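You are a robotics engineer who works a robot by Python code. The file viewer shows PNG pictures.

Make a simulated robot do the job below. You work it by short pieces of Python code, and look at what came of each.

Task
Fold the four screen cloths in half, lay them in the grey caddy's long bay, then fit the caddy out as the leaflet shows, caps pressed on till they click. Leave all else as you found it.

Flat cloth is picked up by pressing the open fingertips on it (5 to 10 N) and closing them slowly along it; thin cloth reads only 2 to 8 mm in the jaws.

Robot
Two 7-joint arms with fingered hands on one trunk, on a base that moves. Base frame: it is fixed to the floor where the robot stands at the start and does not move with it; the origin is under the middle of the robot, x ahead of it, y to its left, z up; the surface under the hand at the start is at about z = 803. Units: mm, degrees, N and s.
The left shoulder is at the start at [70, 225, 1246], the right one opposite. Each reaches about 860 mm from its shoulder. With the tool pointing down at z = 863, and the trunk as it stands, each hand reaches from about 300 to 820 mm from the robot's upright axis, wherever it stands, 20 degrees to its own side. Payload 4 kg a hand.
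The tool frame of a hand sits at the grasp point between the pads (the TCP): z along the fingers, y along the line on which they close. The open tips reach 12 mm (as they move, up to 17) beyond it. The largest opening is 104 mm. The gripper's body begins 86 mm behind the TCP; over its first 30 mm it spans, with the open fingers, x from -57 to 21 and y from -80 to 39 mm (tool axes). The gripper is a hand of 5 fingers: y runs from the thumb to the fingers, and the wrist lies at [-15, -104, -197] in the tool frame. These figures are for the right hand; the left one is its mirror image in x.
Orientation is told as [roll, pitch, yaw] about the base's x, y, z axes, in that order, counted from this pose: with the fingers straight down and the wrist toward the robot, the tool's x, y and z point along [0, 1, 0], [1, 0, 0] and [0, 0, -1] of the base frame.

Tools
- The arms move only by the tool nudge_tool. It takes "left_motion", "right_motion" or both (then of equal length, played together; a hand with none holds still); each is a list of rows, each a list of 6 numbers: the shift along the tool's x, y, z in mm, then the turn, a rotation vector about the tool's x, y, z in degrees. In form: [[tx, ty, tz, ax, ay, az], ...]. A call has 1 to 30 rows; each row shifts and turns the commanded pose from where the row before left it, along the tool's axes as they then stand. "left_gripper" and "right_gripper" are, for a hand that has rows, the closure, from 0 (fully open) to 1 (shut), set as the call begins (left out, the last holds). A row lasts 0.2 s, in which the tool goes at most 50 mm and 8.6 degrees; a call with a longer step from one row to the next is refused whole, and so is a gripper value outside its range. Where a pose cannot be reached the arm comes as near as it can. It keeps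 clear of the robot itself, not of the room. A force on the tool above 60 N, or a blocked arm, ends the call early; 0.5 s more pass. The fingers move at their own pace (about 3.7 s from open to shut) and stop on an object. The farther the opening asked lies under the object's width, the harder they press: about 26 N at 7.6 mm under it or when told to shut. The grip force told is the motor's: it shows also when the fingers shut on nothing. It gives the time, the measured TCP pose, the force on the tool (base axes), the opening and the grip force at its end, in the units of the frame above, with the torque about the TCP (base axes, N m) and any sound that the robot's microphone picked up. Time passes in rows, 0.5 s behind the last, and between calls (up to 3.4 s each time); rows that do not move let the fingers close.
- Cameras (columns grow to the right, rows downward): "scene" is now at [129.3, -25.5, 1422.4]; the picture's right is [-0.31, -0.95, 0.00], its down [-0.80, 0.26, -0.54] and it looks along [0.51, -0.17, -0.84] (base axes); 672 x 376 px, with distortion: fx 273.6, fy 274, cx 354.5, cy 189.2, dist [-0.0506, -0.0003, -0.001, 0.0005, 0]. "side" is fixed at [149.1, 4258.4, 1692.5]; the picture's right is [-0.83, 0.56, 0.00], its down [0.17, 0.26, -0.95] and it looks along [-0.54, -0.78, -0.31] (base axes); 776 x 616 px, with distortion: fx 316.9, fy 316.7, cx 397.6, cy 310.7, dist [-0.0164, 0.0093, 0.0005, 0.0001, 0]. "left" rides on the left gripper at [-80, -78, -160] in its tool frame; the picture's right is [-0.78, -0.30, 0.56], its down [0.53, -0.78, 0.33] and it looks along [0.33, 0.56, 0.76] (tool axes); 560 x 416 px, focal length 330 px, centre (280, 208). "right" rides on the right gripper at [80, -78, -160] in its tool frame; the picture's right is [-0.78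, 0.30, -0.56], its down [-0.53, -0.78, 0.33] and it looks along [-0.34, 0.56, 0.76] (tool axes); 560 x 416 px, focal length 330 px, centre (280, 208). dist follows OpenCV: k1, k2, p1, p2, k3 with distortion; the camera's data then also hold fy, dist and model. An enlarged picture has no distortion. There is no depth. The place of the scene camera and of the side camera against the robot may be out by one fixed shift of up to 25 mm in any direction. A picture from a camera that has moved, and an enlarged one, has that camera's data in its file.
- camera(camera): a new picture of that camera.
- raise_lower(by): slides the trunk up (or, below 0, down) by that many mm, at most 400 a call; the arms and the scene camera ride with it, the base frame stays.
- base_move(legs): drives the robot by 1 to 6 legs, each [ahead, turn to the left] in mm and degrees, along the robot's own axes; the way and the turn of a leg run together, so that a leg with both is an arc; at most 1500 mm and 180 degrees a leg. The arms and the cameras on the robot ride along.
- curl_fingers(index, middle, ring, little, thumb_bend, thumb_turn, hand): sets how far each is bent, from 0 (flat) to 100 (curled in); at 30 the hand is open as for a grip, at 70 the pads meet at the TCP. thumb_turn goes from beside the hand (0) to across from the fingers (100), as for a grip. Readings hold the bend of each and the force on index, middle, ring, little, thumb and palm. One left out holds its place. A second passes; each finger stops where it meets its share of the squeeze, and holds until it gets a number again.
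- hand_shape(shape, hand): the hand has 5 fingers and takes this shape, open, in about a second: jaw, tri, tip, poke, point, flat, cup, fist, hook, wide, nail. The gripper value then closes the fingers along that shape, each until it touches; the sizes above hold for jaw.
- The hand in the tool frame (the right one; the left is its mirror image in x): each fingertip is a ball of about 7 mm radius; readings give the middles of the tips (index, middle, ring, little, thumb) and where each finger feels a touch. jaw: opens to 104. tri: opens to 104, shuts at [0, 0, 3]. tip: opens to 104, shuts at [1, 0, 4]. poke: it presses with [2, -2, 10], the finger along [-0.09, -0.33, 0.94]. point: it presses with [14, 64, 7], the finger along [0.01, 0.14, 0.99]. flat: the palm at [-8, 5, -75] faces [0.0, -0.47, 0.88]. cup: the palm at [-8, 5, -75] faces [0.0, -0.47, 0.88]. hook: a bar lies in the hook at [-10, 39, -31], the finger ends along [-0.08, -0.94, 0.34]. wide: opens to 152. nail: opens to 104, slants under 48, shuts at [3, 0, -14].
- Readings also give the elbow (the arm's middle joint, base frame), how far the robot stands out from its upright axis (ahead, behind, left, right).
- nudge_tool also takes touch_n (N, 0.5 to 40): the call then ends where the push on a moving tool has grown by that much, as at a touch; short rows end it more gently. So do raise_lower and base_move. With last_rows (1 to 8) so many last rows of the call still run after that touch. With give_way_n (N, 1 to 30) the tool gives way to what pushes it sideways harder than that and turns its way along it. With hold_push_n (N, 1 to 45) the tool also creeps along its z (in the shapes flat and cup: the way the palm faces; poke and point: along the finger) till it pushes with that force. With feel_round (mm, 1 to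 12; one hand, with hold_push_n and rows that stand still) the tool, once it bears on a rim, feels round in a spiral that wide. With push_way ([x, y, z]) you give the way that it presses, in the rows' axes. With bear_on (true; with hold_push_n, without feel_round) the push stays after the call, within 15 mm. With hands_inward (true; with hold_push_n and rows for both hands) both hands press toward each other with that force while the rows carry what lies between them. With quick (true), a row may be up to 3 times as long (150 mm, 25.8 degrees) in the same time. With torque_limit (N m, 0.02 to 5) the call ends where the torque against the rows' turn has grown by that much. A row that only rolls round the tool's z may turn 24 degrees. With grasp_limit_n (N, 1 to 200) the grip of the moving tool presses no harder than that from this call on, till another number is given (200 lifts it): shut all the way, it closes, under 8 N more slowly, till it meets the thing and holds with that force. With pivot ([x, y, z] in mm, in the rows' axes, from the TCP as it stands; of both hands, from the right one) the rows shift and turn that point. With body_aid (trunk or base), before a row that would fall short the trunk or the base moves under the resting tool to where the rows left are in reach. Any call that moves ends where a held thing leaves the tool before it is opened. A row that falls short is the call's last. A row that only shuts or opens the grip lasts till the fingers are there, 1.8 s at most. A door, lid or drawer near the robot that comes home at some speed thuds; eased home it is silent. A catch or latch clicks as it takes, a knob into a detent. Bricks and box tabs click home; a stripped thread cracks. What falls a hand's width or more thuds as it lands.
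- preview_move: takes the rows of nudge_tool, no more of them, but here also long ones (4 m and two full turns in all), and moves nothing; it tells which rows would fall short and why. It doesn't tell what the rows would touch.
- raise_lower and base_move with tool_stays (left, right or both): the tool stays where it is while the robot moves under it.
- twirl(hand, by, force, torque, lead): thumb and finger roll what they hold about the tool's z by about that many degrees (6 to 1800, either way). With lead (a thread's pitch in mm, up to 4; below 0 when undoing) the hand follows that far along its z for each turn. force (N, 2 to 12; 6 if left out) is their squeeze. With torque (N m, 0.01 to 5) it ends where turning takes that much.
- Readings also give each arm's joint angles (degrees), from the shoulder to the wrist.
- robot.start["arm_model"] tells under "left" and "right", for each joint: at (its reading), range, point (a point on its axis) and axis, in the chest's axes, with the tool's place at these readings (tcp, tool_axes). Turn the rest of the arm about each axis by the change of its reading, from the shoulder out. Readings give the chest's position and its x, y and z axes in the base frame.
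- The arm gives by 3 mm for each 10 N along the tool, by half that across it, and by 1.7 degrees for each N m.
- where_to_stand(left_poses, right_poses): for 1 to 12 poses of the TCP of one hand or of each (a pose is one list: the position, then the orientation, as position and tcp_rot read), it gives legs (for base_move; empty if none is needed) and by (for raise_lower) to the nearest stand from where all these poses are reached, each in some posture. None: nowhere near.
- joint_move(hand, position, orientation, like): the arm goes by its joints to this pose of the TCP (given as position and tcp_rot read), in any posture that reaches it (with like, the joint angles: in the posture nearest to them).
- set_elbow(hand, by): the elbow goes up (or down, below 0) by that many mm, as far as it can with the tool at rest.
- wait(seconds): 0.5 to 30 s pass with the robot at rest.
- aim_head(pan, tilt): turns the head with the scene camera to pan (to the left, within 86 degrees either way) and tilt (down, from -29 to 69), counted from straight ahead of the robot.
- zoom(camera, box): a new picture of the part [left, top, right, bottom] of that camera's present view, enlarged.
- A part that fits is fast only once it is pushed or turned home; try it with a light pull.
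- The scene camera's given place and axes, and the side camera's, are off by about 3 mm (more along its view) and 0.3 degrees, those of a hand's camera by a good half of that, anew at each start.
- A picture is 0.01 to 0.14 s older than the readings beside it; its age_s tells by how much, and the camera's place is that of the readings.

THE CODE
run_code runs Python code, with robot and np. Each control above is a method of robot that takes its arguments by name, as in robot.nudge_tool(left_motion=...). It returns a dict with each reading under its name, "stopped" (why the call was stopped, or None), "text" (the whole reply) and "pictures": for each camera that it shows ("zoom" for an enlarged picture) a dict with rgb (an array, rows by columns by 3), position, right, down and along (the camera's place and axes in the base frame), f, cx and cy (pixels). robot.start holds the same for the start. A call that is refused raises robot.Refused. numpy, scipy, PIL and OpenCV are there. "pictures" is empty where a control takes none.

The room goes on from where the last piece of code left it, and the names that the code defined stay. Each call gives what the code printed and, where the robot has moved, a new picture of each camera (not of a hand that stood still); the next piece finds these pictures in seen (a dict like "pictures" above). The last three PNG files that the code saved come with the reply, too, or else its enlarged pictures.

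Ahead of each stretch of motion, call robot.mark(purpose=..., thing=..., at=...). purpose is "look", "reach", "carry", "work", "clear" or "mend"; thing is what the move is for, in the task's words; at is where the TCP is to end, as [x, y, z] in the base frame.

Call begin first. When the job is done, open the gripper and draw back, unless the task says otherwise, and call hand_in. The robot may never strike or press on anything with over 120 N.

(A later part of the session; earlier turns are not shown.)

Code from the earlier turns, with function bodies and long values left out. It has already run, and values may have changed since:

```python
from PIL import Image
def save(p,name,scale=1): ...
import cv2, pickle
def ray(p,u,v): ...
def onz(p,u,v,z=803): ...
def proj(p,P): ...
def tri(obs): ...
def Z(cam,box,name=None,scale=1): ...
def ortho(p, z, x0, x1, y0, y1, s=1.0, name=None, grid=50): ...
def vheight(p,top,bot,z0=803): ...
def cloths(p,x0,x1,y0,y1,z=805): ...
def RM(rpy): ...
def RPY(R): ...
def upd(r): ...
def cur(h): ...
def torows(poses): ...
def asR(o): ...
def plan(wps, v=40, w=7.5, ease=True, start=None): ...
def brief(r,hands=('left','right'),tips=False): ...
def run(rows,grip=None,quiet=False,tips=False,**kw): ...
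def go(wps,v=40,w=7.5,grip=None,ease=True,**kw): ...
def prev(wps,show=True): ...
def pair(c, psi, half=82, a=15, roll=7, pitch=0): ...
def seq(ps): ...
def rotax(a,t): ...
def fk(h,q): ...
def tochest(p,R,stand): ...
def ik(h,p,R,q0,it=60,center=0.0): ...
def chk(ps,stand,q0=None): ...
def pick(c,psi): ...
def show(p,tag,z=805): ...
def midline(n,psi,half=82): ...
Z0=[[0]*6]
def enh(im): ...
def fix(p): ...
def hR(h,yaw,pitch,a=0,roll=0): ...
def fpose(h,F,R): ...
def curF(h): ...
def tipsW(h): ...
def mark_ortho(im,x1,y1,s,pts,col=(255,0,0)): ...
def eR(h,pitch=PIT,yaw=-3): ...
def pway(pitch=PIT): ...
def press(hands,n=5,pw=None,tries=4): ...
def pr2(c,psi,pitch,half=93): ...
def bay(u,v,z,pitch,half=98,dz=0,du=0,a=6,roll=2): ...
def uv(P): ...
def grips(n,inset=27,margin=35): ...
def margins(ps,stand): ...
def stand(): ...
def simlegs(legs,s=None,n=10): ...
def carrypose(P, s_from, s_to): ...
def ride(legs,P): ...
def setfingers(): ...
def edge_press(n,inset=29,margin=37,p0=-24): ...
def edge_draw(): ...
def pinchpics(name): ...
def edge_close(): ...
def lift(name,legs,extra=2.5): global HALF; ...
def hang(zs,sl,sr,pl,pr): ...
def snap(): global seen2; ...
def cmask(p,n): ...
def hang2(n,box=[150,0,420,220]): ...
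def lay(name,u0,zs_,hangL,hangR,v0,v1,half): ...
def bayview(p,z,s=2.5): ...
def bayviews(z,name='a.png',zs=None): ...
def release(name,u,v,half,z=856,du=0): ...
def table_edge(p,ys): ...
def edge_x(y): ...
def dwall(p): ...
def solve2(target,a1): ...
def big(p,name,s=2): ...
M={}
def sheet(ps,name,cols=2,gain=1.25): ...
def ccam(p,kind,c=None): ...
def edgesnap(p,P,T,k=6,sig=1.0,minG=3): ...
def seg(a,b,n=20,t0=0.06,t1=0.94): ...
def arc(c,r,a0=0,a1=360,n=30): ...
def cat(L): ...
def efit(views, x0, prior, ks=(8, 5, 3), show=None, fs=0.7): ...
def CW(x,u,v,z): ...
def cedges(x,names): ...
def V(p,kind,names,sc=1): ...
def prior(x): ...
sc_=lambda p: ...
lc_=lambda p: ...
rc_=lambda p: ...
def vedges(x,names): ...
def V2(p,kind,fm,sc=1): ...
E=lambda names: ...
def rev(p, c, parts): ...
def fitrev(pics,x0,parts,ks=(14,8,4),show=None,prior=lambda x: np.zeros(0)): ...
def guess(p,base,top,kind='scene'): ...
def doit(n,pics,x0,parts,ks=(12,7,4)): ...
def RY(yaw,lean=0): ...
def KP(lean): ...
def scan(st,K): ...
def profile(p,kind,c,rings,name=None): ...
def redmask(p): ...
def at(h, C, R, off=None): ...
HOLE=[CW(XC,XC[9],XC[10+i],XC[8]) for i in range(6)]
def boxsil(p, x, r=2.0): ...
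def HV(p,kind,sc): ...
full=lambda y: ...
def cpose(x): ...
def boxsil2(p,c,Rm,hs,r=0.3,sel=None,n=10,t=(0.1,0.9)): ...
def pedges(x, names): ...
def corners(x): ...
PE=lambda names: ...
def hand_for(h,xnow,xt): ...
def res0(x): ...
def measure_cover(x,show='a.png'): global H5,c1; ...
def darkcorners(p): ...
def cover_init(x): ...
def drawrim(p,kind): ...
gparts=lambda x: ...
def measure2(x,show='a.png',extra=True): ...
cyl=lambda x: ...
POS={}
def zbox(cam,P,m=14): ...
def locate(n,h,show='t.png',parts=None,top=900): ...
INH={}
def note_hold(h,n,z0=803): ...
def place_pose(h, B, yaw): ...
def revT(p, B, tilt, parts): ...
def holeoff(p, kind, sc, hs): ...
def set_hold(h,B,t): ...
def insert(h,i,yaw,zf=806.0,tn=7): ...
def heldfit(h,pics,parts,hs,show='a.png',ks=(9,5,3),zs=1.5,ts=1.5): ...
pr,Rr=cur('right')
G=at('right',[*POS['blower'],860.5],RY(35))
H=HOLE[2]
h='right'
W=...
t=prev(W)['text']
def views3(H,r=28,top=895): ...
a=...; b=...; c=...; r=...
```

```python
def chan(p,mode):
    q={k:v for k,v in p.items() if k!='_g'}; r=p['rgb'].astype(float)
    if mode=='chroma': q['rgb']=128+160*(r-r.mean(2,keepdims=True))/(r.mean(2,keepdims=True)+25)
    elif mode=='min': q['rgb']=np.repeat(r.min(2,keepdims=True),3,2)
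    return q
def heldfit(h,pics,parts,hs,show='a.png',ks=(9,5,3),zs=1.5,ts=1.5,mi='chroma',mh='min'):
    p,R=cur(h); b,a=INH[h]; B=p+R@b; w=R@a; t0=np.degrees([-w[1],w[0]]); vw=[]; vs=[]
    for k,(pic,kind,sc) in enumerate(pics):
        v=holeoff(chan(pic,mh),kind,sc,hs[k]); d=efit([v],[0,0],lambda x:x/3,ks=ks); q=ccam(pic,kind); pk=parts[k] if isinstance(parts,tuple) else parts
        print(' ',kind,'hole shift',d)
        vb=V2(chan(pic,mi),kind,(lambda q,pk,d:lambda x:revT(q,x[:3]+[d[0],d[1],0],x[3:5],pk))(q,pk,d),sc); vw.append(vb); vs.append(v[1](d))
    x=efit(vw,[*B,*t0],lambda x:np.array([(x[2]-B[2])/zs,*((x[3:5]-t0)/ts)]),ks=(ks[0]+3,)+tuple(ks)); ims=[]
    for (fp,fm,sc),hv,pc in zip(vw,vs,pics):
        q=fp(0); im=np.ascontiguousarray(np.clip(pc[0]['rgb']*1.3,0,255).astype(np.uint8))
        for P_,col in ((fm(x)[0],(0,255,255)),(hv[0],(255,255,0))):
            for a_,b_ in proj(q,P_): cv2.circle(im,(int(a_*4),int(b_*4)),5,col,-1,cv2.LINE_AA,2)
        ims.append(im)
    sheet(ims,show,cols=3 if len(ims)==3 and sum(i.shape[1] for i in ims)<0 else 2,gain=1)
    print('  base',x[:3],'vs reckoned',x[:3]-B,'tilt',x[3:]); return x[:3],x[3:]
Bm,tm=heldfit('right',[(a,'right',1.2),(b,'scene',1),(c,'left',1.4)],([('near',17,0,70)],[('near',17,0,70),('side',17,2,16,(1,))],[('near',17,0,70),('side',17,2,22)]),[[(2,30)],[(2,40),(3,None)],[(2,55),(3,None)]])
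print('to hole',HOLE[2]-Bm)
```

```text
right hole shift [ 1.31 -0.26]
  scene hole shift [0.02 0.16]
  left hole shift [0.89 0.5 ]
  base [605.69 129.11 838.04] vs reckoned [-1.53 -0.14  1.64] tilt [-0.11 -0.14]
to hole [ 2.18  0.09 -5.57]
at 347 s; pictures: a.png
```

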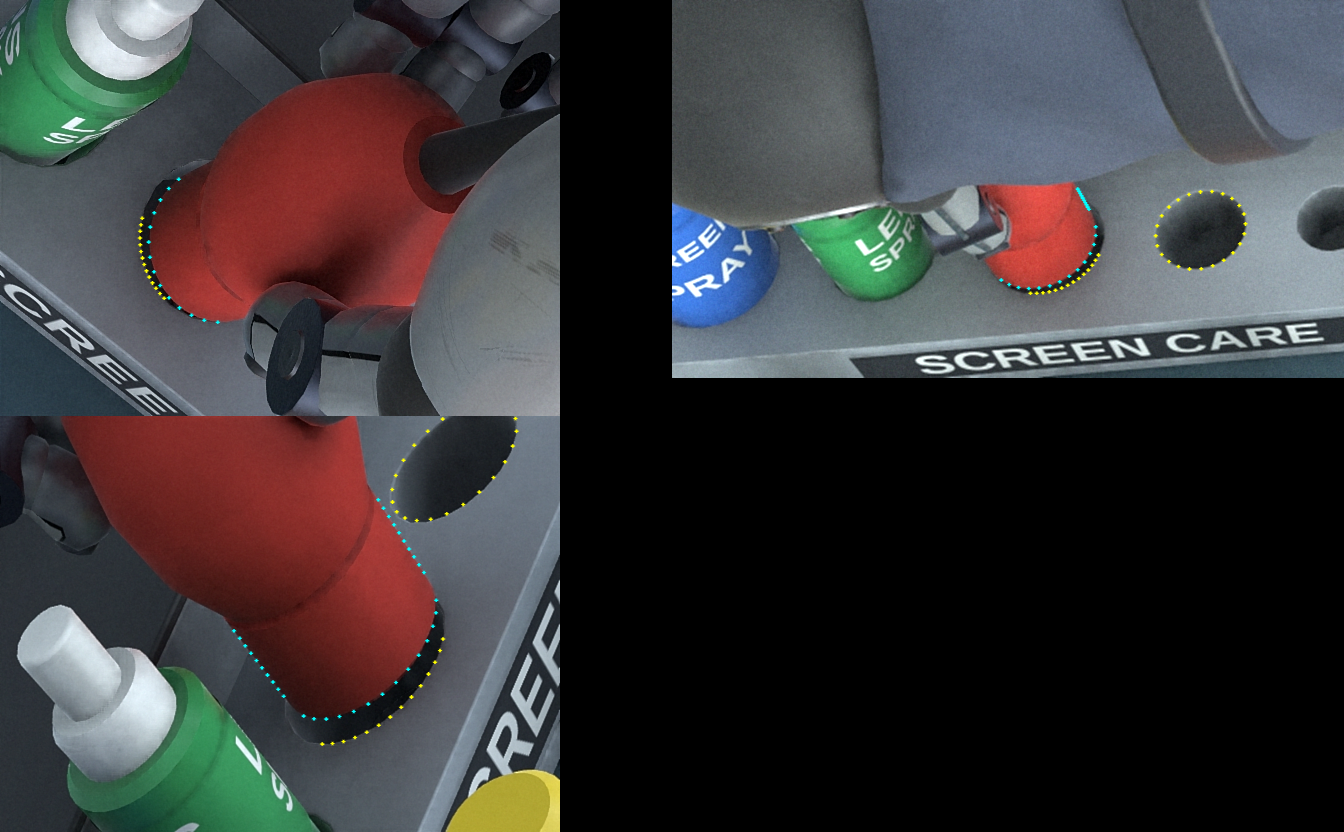

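```python
def settle(h,Bm,tm):
    p,R=cur(h); set_hold(h,np.array([*Bm[:2],(p+R@INH[h][0])[2]]),tm)
settle('right',Bm,tm); r=insert('right',2,8)
a=Z('right',[130,160,380,345]); b=Z('left',[230,0,390,120]); sheet([a,b],'b.png',gain=1.3)
```

```text
t 349.7 stopped: None
  right [609.6, 131.2, 868.6] [0.0, 0.0, 8.0] F [0.6, -0.6, 2.9] w 35.6 gf 11.5 ff [6.5, 4.6, 0.0, 0.0, 9.8, 0.1]
  > right joints allow a turn about the tool's z of: [30.0, -60.0]
  > stops so far: 1
base now [607.98 129.23 807.79]
at 350 s; pictures: scene, right, side, b.png
```

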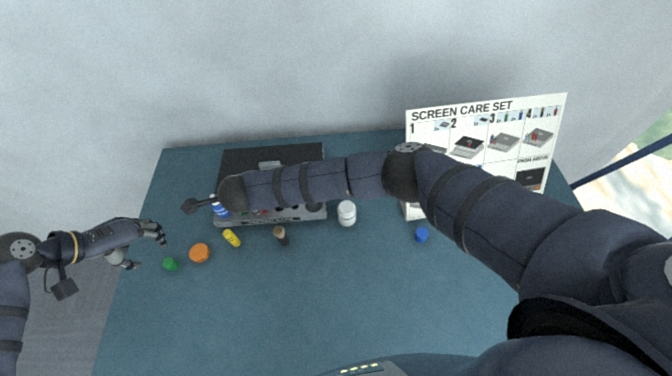

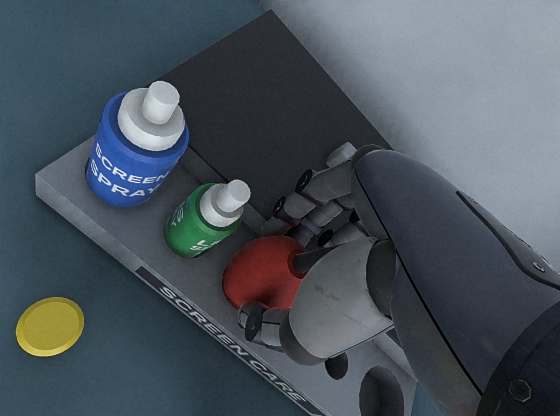

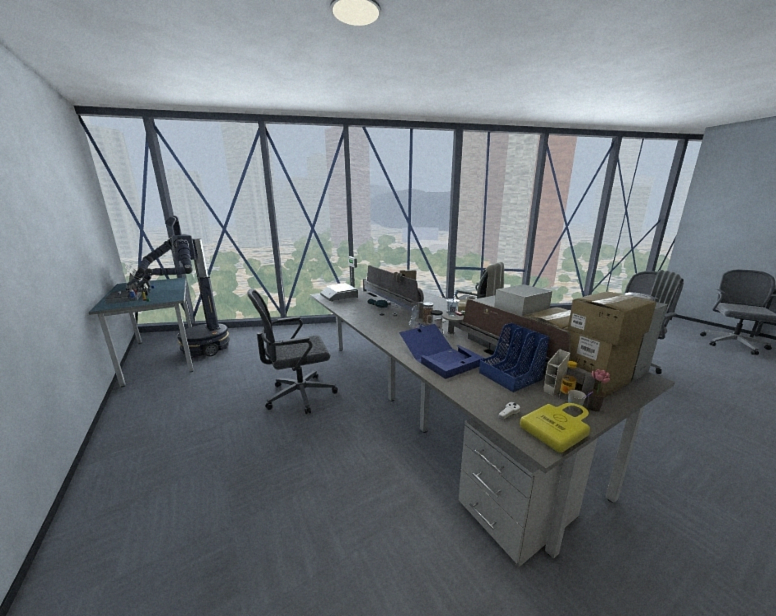

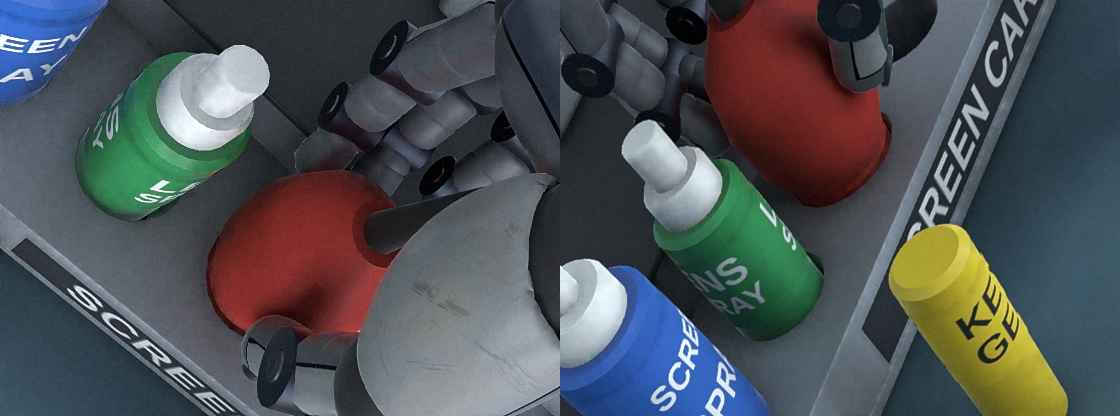

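```python
pr,Rr=cur('right'); G=at('right',[*POS['brush'],842],RY(8))
W={'right':[(pr+[0,0,30],Rr),(pr+[-3,-3,72],Rr),((555,98,940),RY(8)),(G[0]+[3,2,72],G[1]),(G[0]+[0,0,56],G[1])]}
t=prev(W)['text']
if 'every row' in t:
    robot.mark(purpose='clear',thing='red blower',at=[float(v) for v in pr+[-3,-3,72]])
    run({'right':Z0},grip=0.55,quiet=True)
    robot.mark(purpose='reach',thing='brush',at=[float(v) for v in G[0]])
    r=go(W,v=28,tips=True)
    xb,i1=locate('brush','right',top=890,show='t.png')
    P=np.vstack([arc([*POS['brush'],z],18)[0] for z in (803,892)]); pb=Z('right',zbox('right',P))
    rings=[(12.6,803),(12.6,850),(13.5,878),(10.5,885)]
    i2=profile(pb,'right',xb,rings); i3=profile(M['blue'],'scene',POS['brush'],rings)
    sheet([i2,i3[:,:800]],'a.png',gain=1)
```

```text
every row is in reach
right fingertips at the last pose, as now bent (base frame): [[537.0, 87.0, 896.0], [541.0, 70.0, 896.0], [536.0, 52.0, 900.0], [540.0, 38.0, 912.0], [487.0, 73.0, 897.0]]
t 353.2 stopped: None
  right [513.5, 77.3, 900.4] [0.0, -0.1, 8.0] F [1.8, -0.5, -0.9] w 45.7 gf 0.0 ff [0.0, 0.0, 0.0, 0.1, 0.0, 0.0]
    tips [[5.9, 29.7, 4.0], [-10.9, 31.7, 4.7], [-28.1, 30.6, -0.5], [-42.4, 32.9, -11.6], [-0.3, -30.7, 4.1]] q [55.8, 9.3, -94.2, 99.1, 18.0, -89.0, 94.4] elb [454.0, -259.0, 1128.0]
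  > right joints allow a turn about the tool's z of: [100.0, -80.0]
  > stops so far: 1
30 med 0.70 | 
brush right [514.56  75.09] [ 0.73 -0.22]
at 353 s; pictures: scene, right, side, t.png
```

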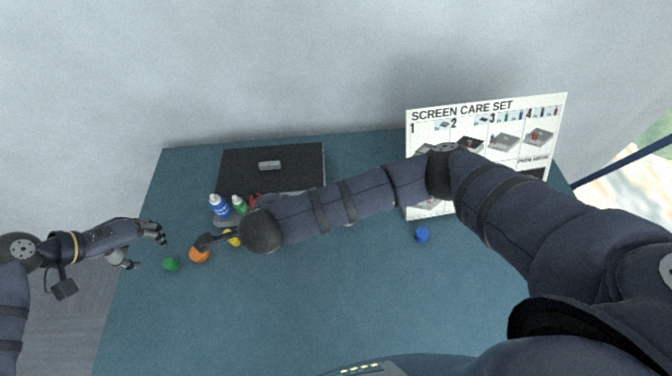

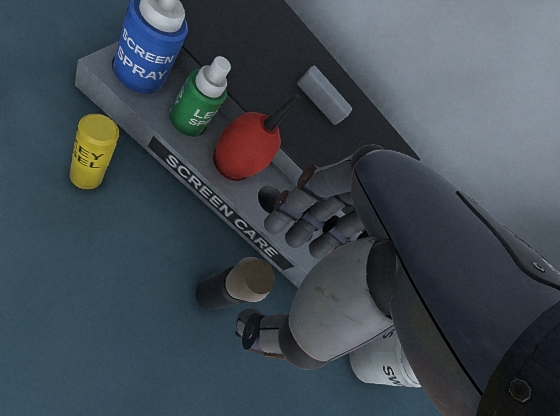

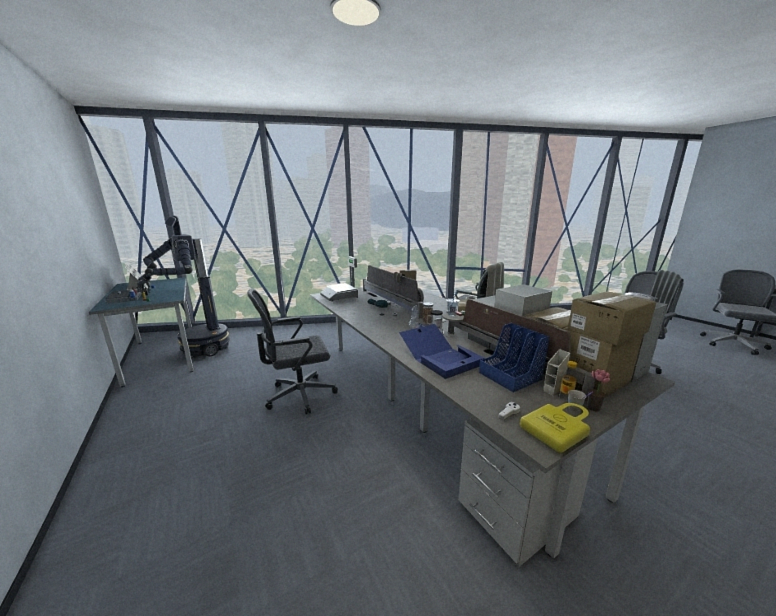

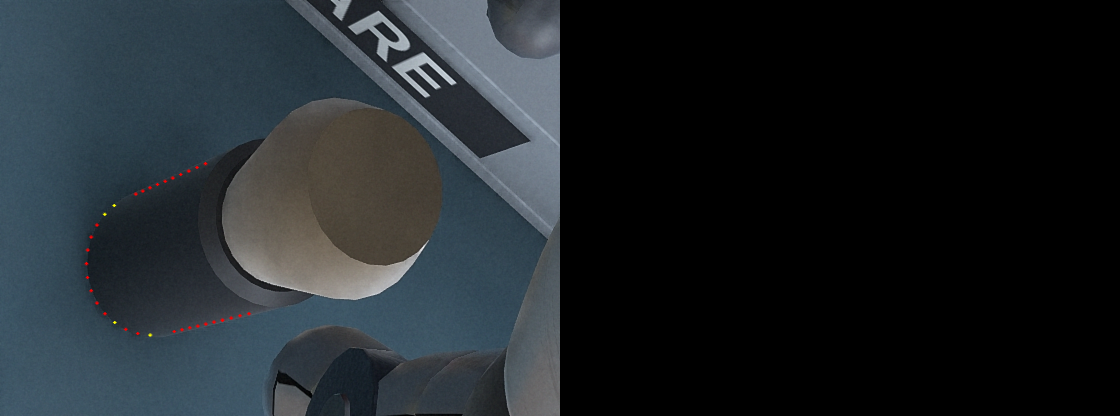

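```python
q=rc_(pb); c=np.array([514.3,75.2])
for nm,r_,z0,kind in (('handle top',12.6,850,'near'),('bristle foot',10,855,'near'),('top',10,885,'full')):
    x=efit([V2(pb,'right',lambda x:rev(q,c,[(kind,x[0],x[1])]),1.0)],[r_,z0],lambda x:np.array([(x[0]-r_)/2]),ks=(12,6,3)); print(nm,x)
for z in (845,850,855): print(z,proj(q,rev(q,c,[('near',12.6,z,1)])[0][0]))
Image.fromarray(profile(pb,'right',c,[(12.6,803),(12.6,848),(13.5,875),(10.5,885)])).save('a.png')
```

```text
handle top [ 12.87 851.38]
bristle foot [ 10.16 853.86]
top [ 10.7  882.78]
845 [[190.35 249.29]]
850 [[203.03 245.03]]
855 [[216.16 240.63]]
at 353 s; pictures: a.png
```

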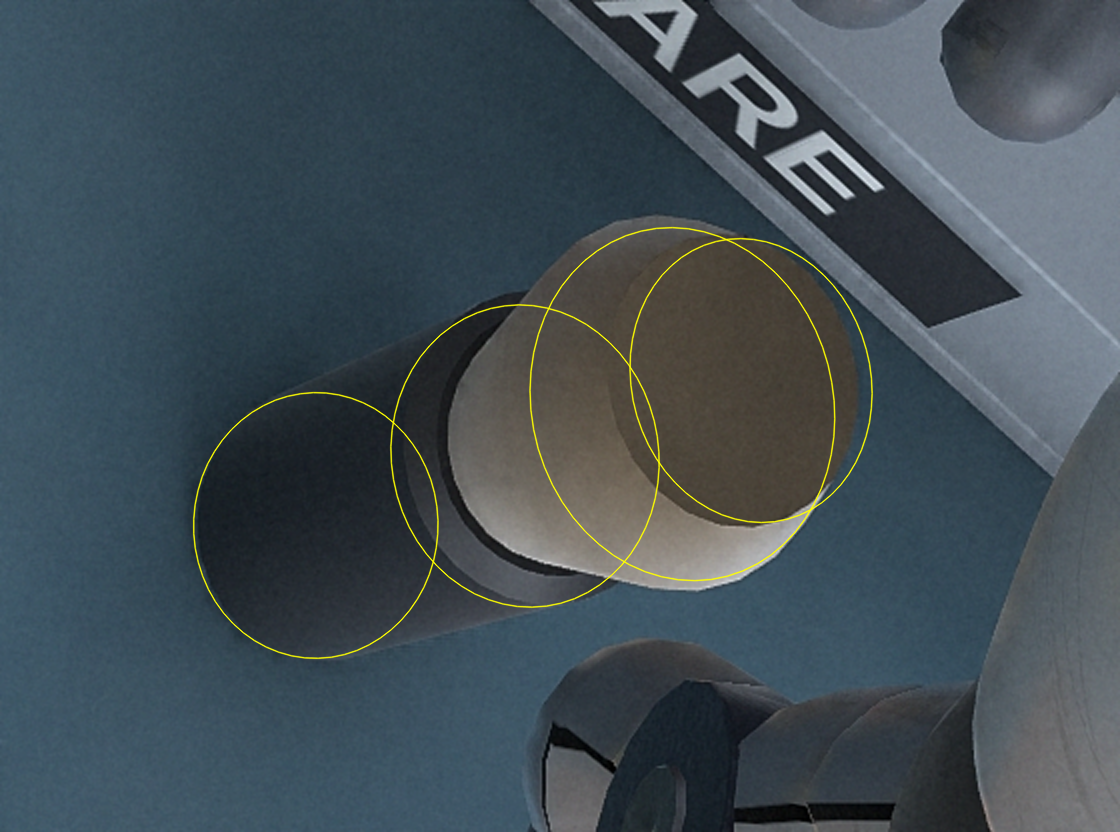

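```python
pz=Z('right',[250,150,370,260],'a.png',2); p,R=cur('right'); q=rc_(pz)
def ontoolx(q,u,v,x0,p,R):
    o,d=ray(q,u,v); o=R.T@(o-p); d=R.T@d; return o+d*(x0-o[0])/d[0]
pp=np.array([609.6,131.2,868.6]); RRr=RM([0,0,8.0])
print('at w 35.6: DIP',ontoolx(rc_(a),333,105,13.5,pp,RRr),'PIP',ontoolx(rc_(a),385,48,15,pp,RRr))
X,e=tri([(rc_(a),333,105),(lc_(b),29,75)]); print(RRr.T@(X-pp),e)
```

```text
at w 35.6: DIP [13.5  36.12 -5.81] PIP [ 15.    44.73 -27.45]
[ 33.07  14.04 -45.04] [6.3, 6.3]
at 353 s; pictures: a.png
```

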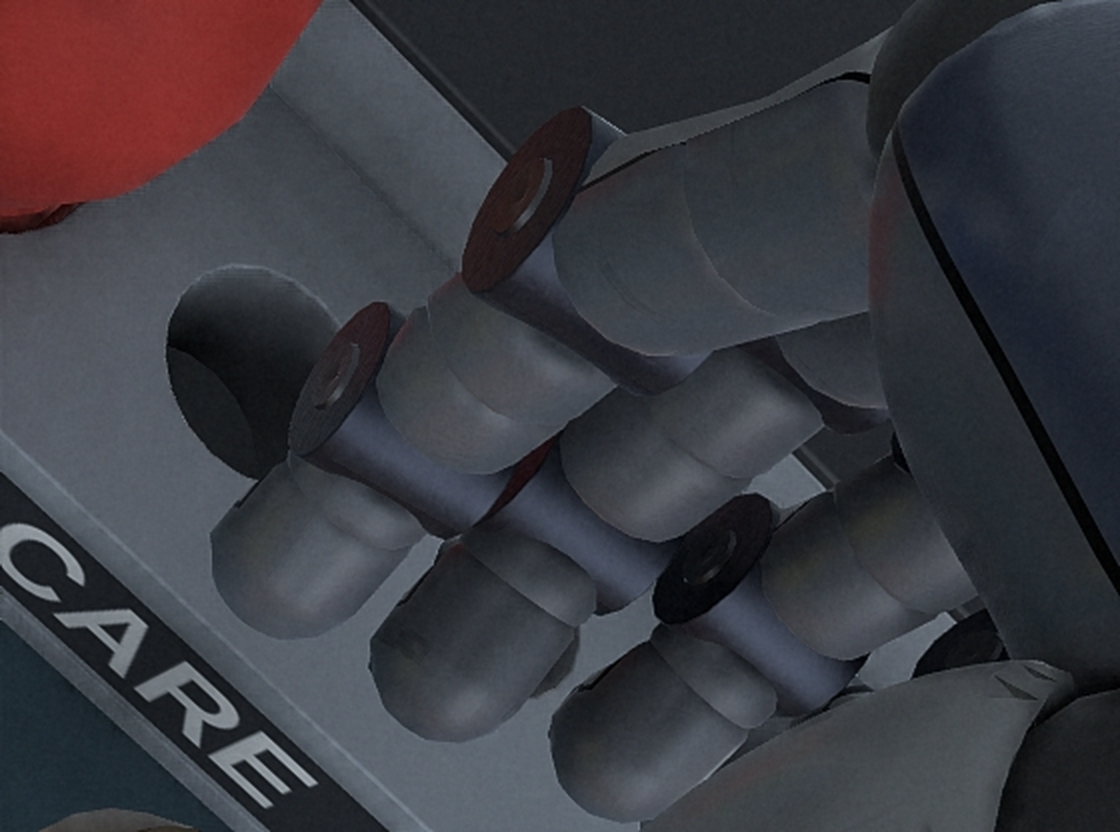

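```python
POS['brush']=np.array([514.4,75.1]); G=at('right',[*POS['brush'],847.3],RY(4))
r=go({'right':[(G[0]+[0,0,22],RY(6)),G]},v=16,quiet=True)
r=run({'right':Z0},grip=0.855,tips=True); note_hold('right','brush'); print(INH['right'],tipsW('right')[:,2])
a=Z('right',[160,180,380,345],'a.png')
```

```text
t 355.9 stopped: None
  right [514.3, 77.8, 851.7] [0.2, 0.0, 3.9] F [2.0, -1.9, 1.2] w 19.4 gf 14.2 ff [4.9, 5.5, 0.0, 0.1, 10.7, 0.0]
    tips [[6.0, 14.5, 4.2], [-11.7, 17.9, 3.7], [-28.6, 9.5, -0.4], [-42.3, 13.7, -12.7], [1.3, -16.3, 2.4]] q [50.8, 7.2, -95.4, 91.3, 13.5, -85.7, 97.8] elb [436.0, -250.0, 1104.0]
  > right joints allow a turn about the tool's z of: [60.0, -80.0]
  > stops so far: 1
(array([-2.87, -0.08, 48.69]), array([ 0.,  0., -1.])) [847.52 847.96 852.   864.25 849.3 ]
at 356 s; pictures: scene, right, side, a.png
```

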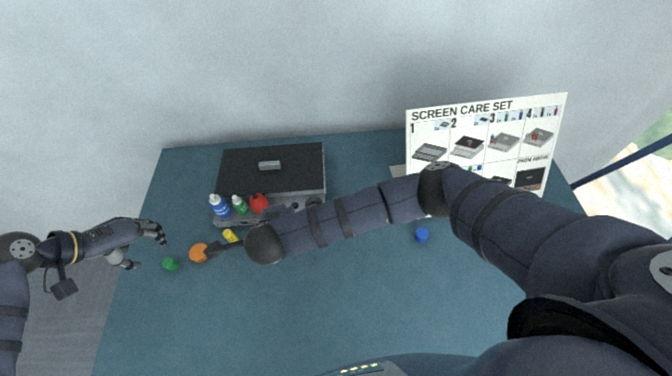

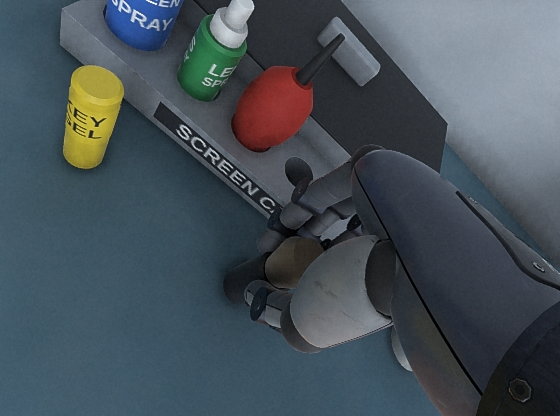

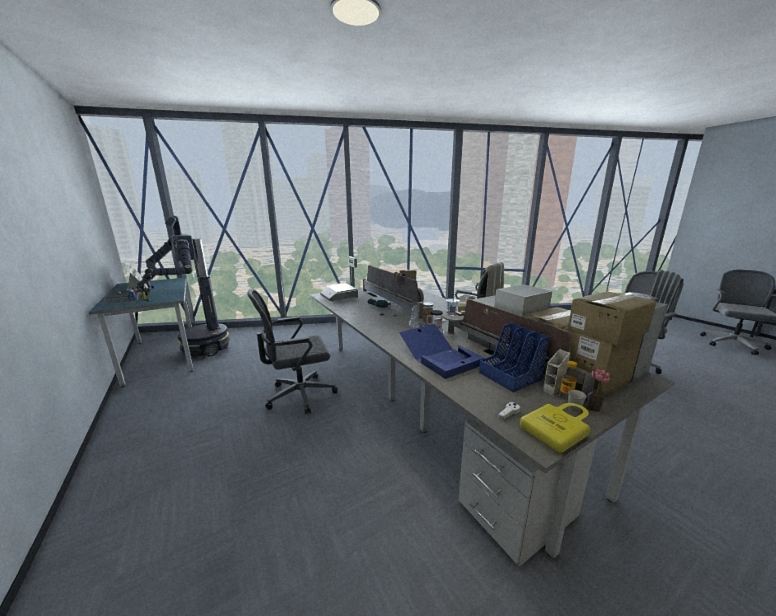

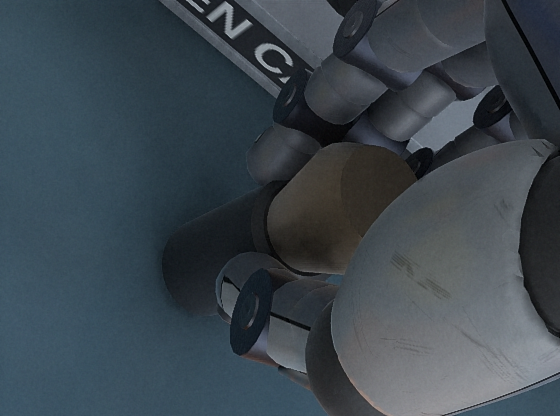

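```python
H=HOLE[3]; c=POS['brush']; h='right'
W={h:[place_pose(h,[c[0]+3,c[1],830],4),place_pose(h,[545,76,850],1),place_pose(h,[H[0]-6,H[1]-1,847],-3),place_pose(h,[H[0]+1,H[1],836.5],-3)]}
t=prev(W)['text']
if 'every row' in t:
    robot.mark(purpose='carry',thing='brush',at=[float(v) for v in place_pose(h,[H[0],H[1],810],-3)[0]])
    r=go(W,v=20,tips=True); a,b,c=views3(H,24,885); sheet([a,b,c],'a.png',gain=1.6)
```

```text
every row is in reach
right fingertips at the last pose, as now bent (base frame): [[621.0, 90.0, 881.0], [623.0, 71.0, 881.0], [615.0, 55.0, 885.0], [616.0, 41.0, 897.0], [590.0, 85.0, 883.0]]
t 358.1 stopped: None
  right [606.1, 83.9, 884.3] [0.0, -0.2, -2.8] F [1.3, -0.7, 0.0] w 19.1 gf 13.9 ff [4.9, 5.6, 0.0, 0.1, 10.6, 0.0]
    tips [[6.2, 15.1, 3.6], [-11.7, 17.9, 3.7], [-28.6, 9.5, -0.4], [-42.3, 13.7, -12.7], [0.2, -16.1, 2.3]] q [57.0, 4.2, -89.2, 78.3, 20.4, -82.2, 93.0] elb [456.0, -229.1, 1134.9]
  > right joints allow a turn about the tool's z of: [50.0, -70.0]
  > stops so far: 1
at 358 s; pictures: scene, right, side, a.png
```

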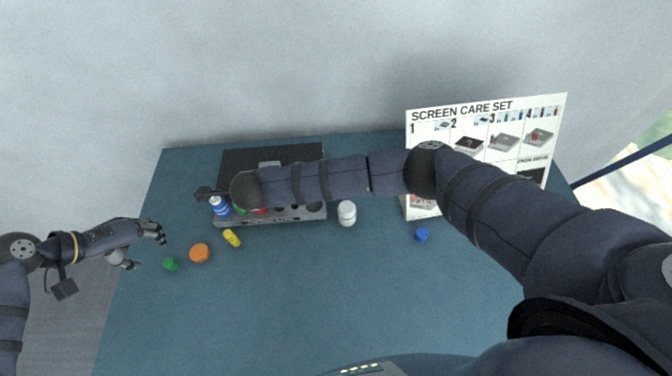

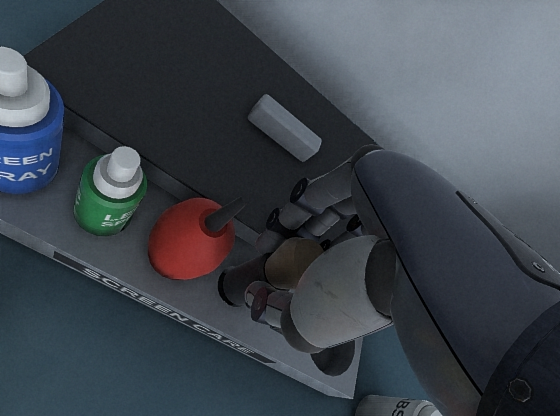

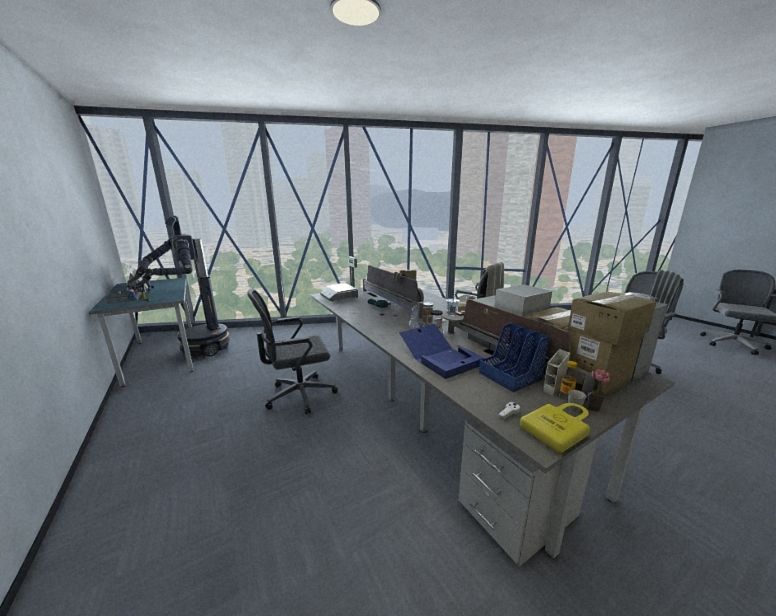

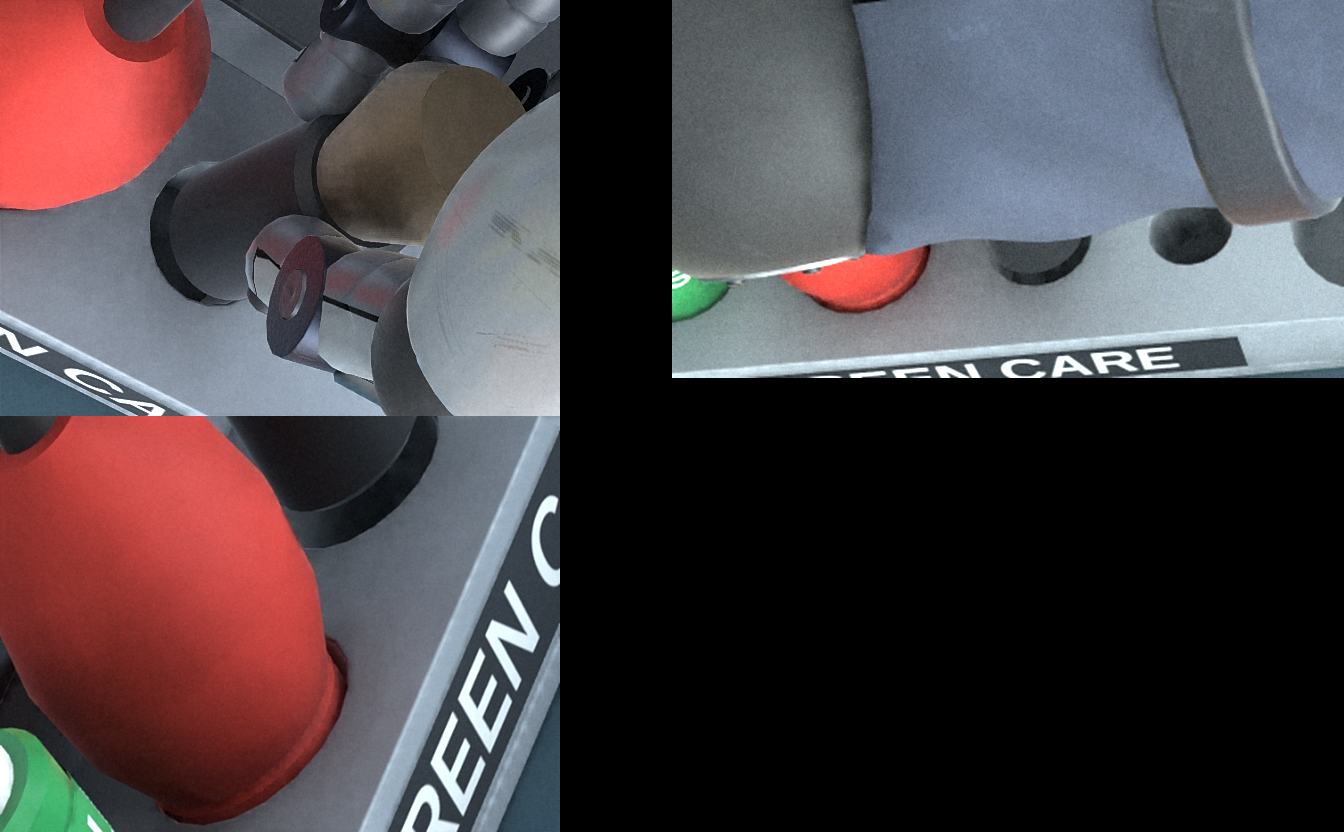

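```python
h='right'; b0,a0=INH[h]; INH[h]=(b0-[0,0,1.6],a0)
Bm,tm=heldfit(h,[(a,'right',1.2),(b,'scene',1),(c,'left',1.4)],([('near',12.9,0,60),('side',12.9,6,44,(-1,)),('near',12.9,48.4,60)],[('near',12.9,0,55)],[('near',12.9,0,50)]),[[(3,60)],[(3,50),(4,70)],[(3,55)]],ks=(5,4,3),mi='none',mh='none')
INH[h]=(b0,a0); print('to hole',HOLE[3]-Bm)
```

```text
right hole shift [1.52 0.04]
  scene hole shift [0.13 0.2 ]
  left hole shift [0.88 0.91]
  base [604.44  80.44 838.13] vs reckoned [-1.6  -0.59  0.92] tilt [-1.11 -0.3 ]
to hole [ 0.41  0.66 -5.66]
at 358 s; pictures: a.png
```

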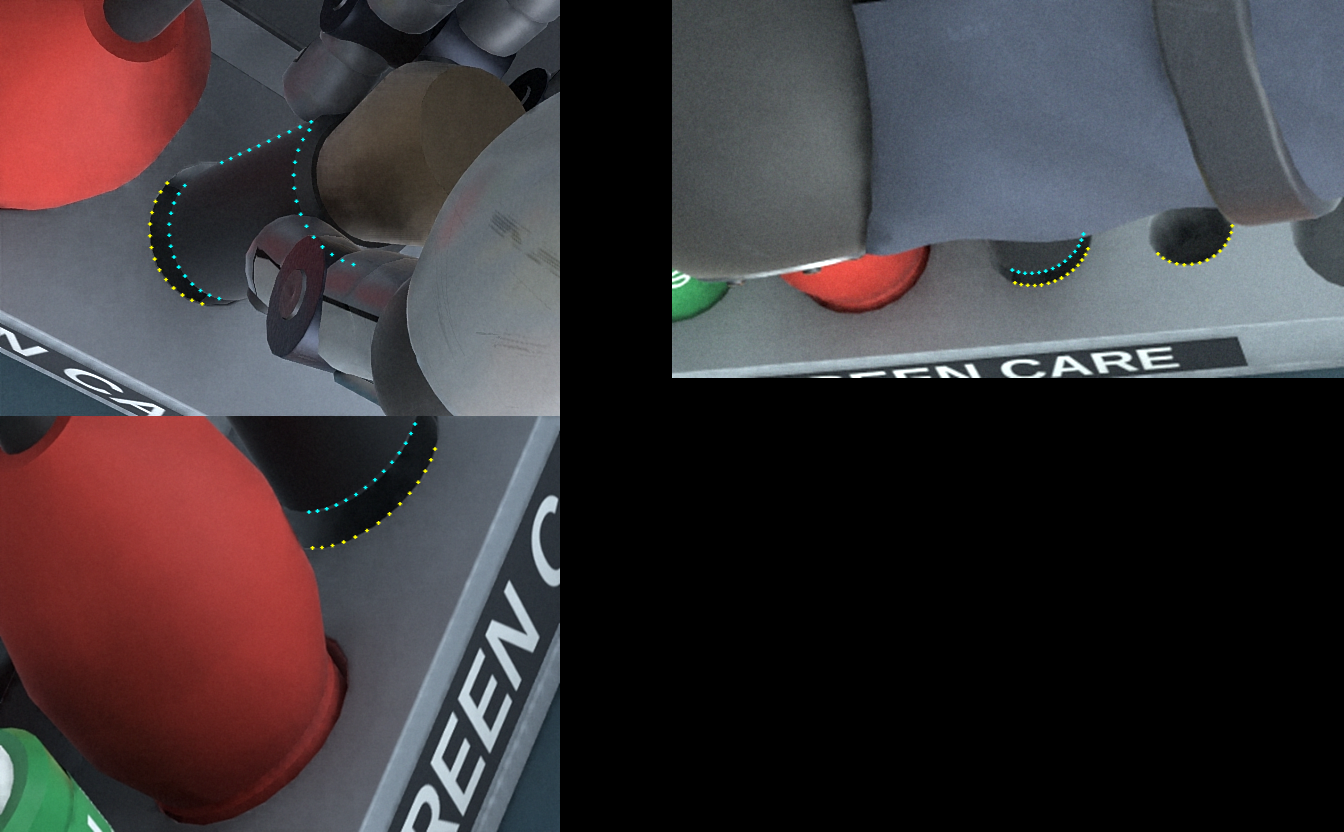

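```python
settle('right',Bm,tm*0.6); r=insert('right',3,-3,zf=810.8); print(r.get('right_touch'))
a=Z('right',[150,160,380,345],'b.png')
```

```text
t 360.2 stopped: None
  right [606.8, 84.1, 860.0] [1.0, 0.2, -3.3] F [0.4, 0.0, -0.1] w 19.1 gf 13.6 ff [5.0, 5.6, 0.0, 0.0, 10.5, 0.0]
  > right joints allow a turn about the tool's z of: [50.0, -70.0]
  > stops so far: 1
base now [604.82  81.52 811.27]
[[4.5, 11.6, 3.4], [-9.7, 13.0, 4.1], None, None, [-0.9, -11.1, 2.5]]
at 360 s; pictures: scene, right, side, b.png
```

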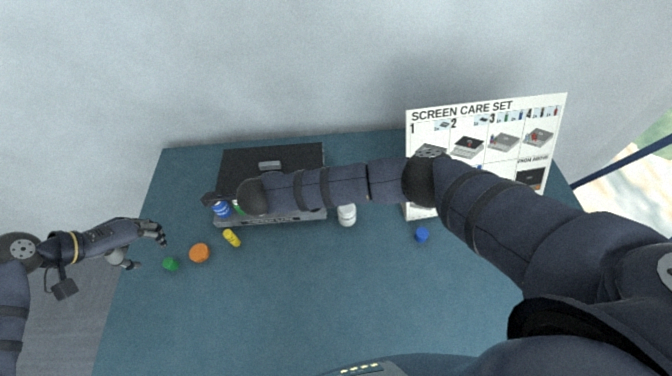

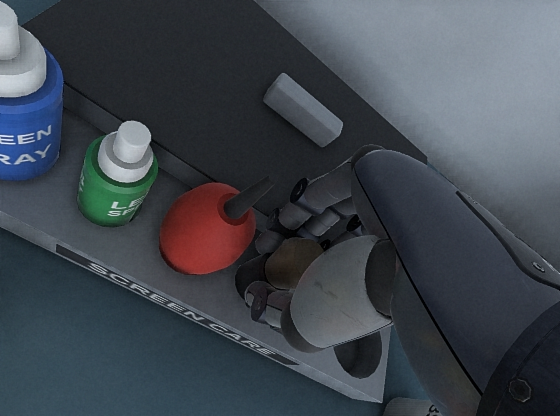

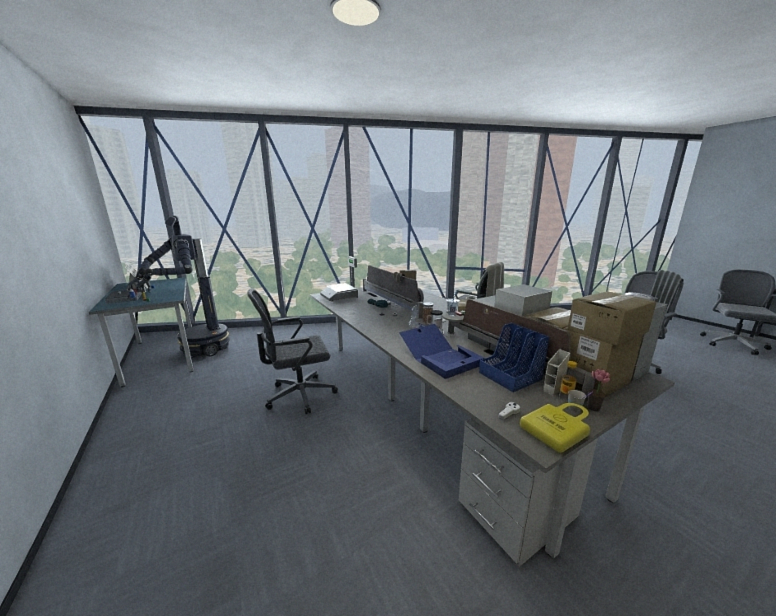

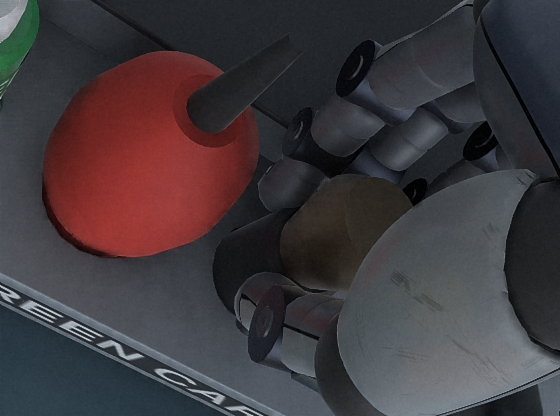

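```python
pr,Rr=cur('right'); G=at('right',[*POS['gel'],860.5],RY(30))
W={'right':[(pr+[0,0,14],Rr),(pr+[-2,-1,46],RY(-2)),((545,84,912),RY(8)),((524,150,905),RY(22)),(G[0]+[0,-2,31],G[1]),(G[0]+[0,0,22],G[1])]}
t=prev(W)['text']
if 'every row' in t:
    robot.mark(purpose='clear',thing='brush',at=[float(v) for v in pr+[-2,-1,46]])
    r=run({'right':Z0},grip=0.76)
    robot.mark(purpose='reach',thing='yellow key gel',at=[float(v) for v in G[0]])
    rows=plan(W,v=22)['right']
    r=run({'right':[torows([(pr,Rr),(pr+[0,0,2],Rr)])[0]]+plan(W,v=22,start={'right':(pr+[0,0,2],Rr)})['right']},grip=0.64,tips=True)
    xb,i1=locate('gel','right',top=872,show='a.png')
```

```text
every row is in reach
right fingertips at the last pose, as now bent (base frame): [[538.0, 219.0, 882.0], [550.0, 205.0, 882.0], [552.0, 187.0, 886.0], [561.0, 176.0, 898.0], [515.0, 198.0, 884.0]]
t 361.5 stopped: None
  right [606.8, 84.1, 860.2] [1.0, 0.2, -3.3] F [0.2, 0.0, 0.3] w 24.8 gf 0.1 ff [0.0, 0.0, 0.1, 0.0, 0.0, 0.1]
  > right joints allow a turn about the tool's z of: [50.0, -70.0]
  > stops so far: 1
t 364.7 stopped: None
  right [528.9, 205.3, 885.8] [0.0, 0.1, 30.2] F [1.7, 0.6, -0.1] w 37.8 gf 0.0 ff [0.0, 0.0, 0.1, 0.1, 0.0, 0.0]
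    tips [[5.3, 25.4, 4.5], [-11.5, 26.1, 3.5], [-28.2, 27.4, -0.3], [-42.5, 28.0, -11.7], [-0.1, -26.2, 2.6]] q [56.2, -7.0, -92.2, 73.2, 22.2, -67.5, 70.9] elb [439.0, -167.0, 1133.0]
  > right joints allow a turn about the tool's z of: [20.0, -100.0]
  > stops so far: 1
33 med 0.33 | 
gel right [530.64 202.22] [ 0.59 -1.86]
at 365 s; pictures: scene, right, side, a.png
```

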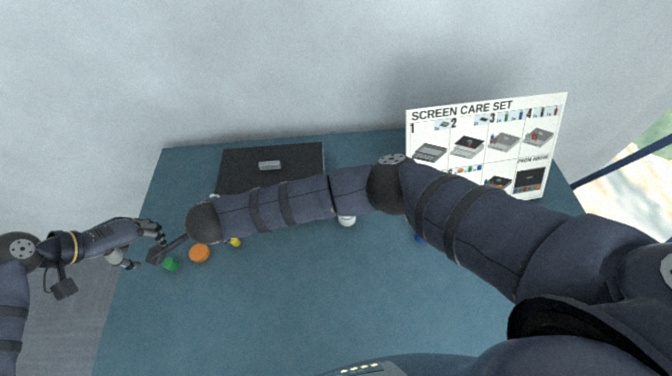

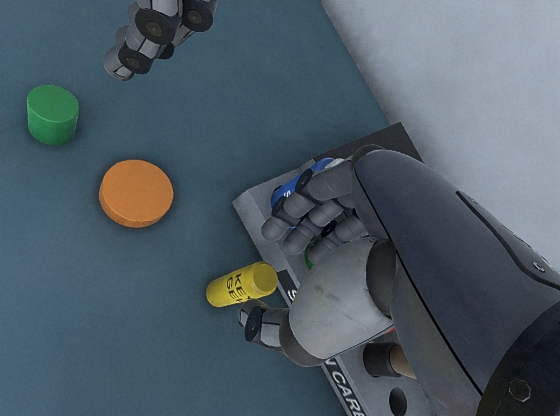

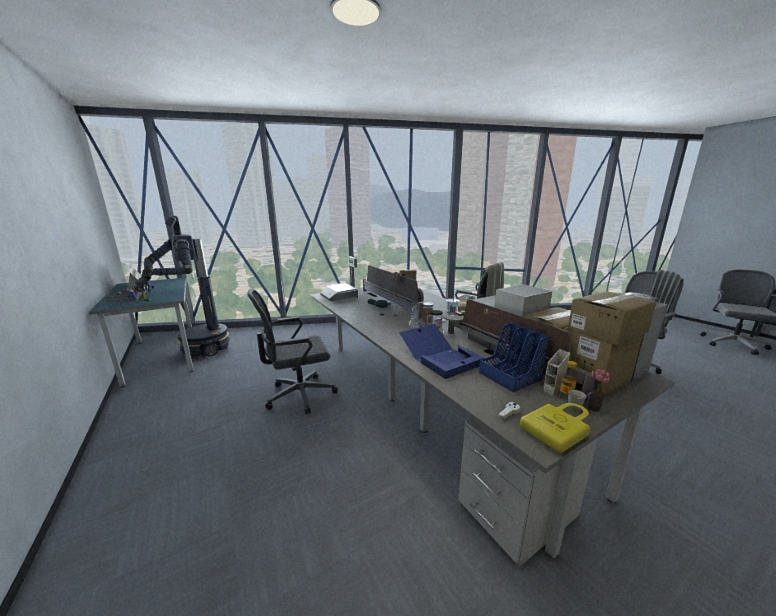

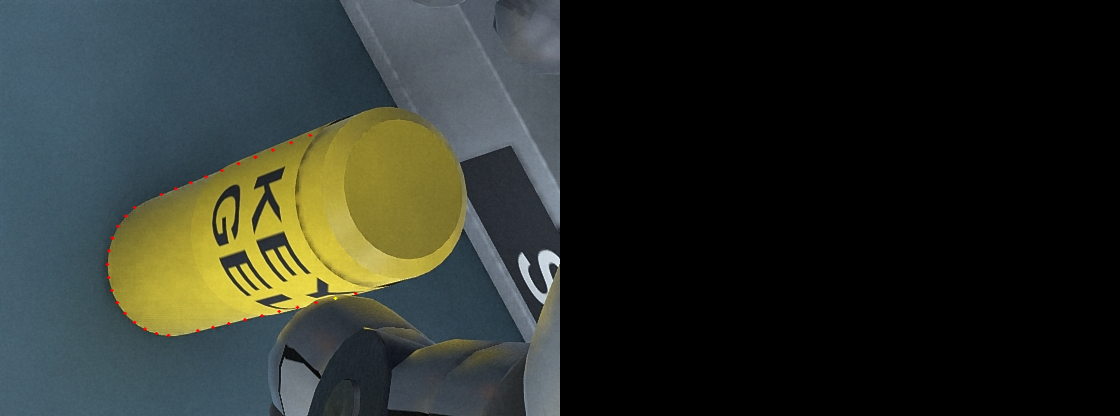

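```python
POS['gel']=np.array([530.5,202.6]); G=at('right',[*POS['gel'],859.5],RY(30)); h='right'
r=go({h:[G]},v=11,grip=0.69,quiet=True)
r=run({h:Z0},grip=0.905,tips=True); note_hold(h,'gel'); print(INH[h])
H=HOLE[4]; c=POS['gel']
if r['right_finger forces'][4]>5 and min(r['right_finger forces'][:2])>1.5:
    W={h:[place_pose(h,[c[0]-2,c[1]-4,826],29),place_pose(h,[526,120,846],16),place_pose(h,[548,42,850],2),place_pose(h,[H[0]-6,H[1]-1,846],-3),place_pose(h,[H[0]+1.5,H[1],836.5],-3)]}
    t=prev(W)['text']
    if 'every row' in t:
        robot.mark(purpose='carry',thing='yellow key gel',at=[float(v) for v in place_pose(h,[H[0],H[1],807],-3)[0]])
        r=go(W,v=24,tips=True); P=np.vstack([arc([*H[:2],z],22)[0] for z in (830,890)]); a=Z('right',zbox('right',P)); b=Z('scene',zbox('scene',P,6)); sheet([a,b],'a.png',gain=1.3)
```

```text
t 367.4 stopped: None
  right [529.2, 204.8, 863.6] [0.0, 0.0, 30.1] F [1.1, 0.4, 0.7] w 13.7 gf 13.9 ff [4.9, 5.9, 0.0, 0.1, 10.2, 0.1]
    tips [[5.8, 11.1, 3.8], [-11.2, 16.2, 4.2], [-27.4, 8.4, 0.7], [-43.2, 10.6, -11.6], [0.4, -11.7, 1.5]] q [54.2, -7.5, -93.0, 70.1, 20.4, -64.7, 71.1] elb [431.0, -165.0, 1124.0]
  > right joints allow a turn about the tool's z of: [20.0, -50.0]
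  > stops so far: 1
(array([-2.56,  0.02, 60.6 ]), array([ 0.,  0., -1.]))
every row is in reach
right fingertips at the last pose, as now bent (base frame): [[615.0, 47.0, 893.0], [618.0, 30.0, 893.0], [610.0, 14.0, 896.0], [611.0, -2.0, 909.0], [591.0, 43.0, 895.0]]
t 370.4 stopped: None
  right [603.0, 42.2, 896.3] [0.0, -0.1, -3.3] F [1.1, 0.4, -0.3] w 13.0 gf 10.2 ff [4.8, 5.7, 0.0, 0.0, 7.3, 0.1]
    tips [[6.4, 11.0, 4.1], [-11.2, 16.2, 4.2], [-27.4, 8.4, 0.7], [-43.2, 10.6, -11.6], [-0.2, -13.4, 3.2]] q [53.7, 11.5, -84.2, 87.8, 17.4, -85.8, 90.1] elb [450.0, -272.0, 1124.0]
  > right joints allow a turn about the tool's z of: [80.0, -80.0]
  > stops so far: 1
at 370 s; pictures: scene, right, side, a.png
```

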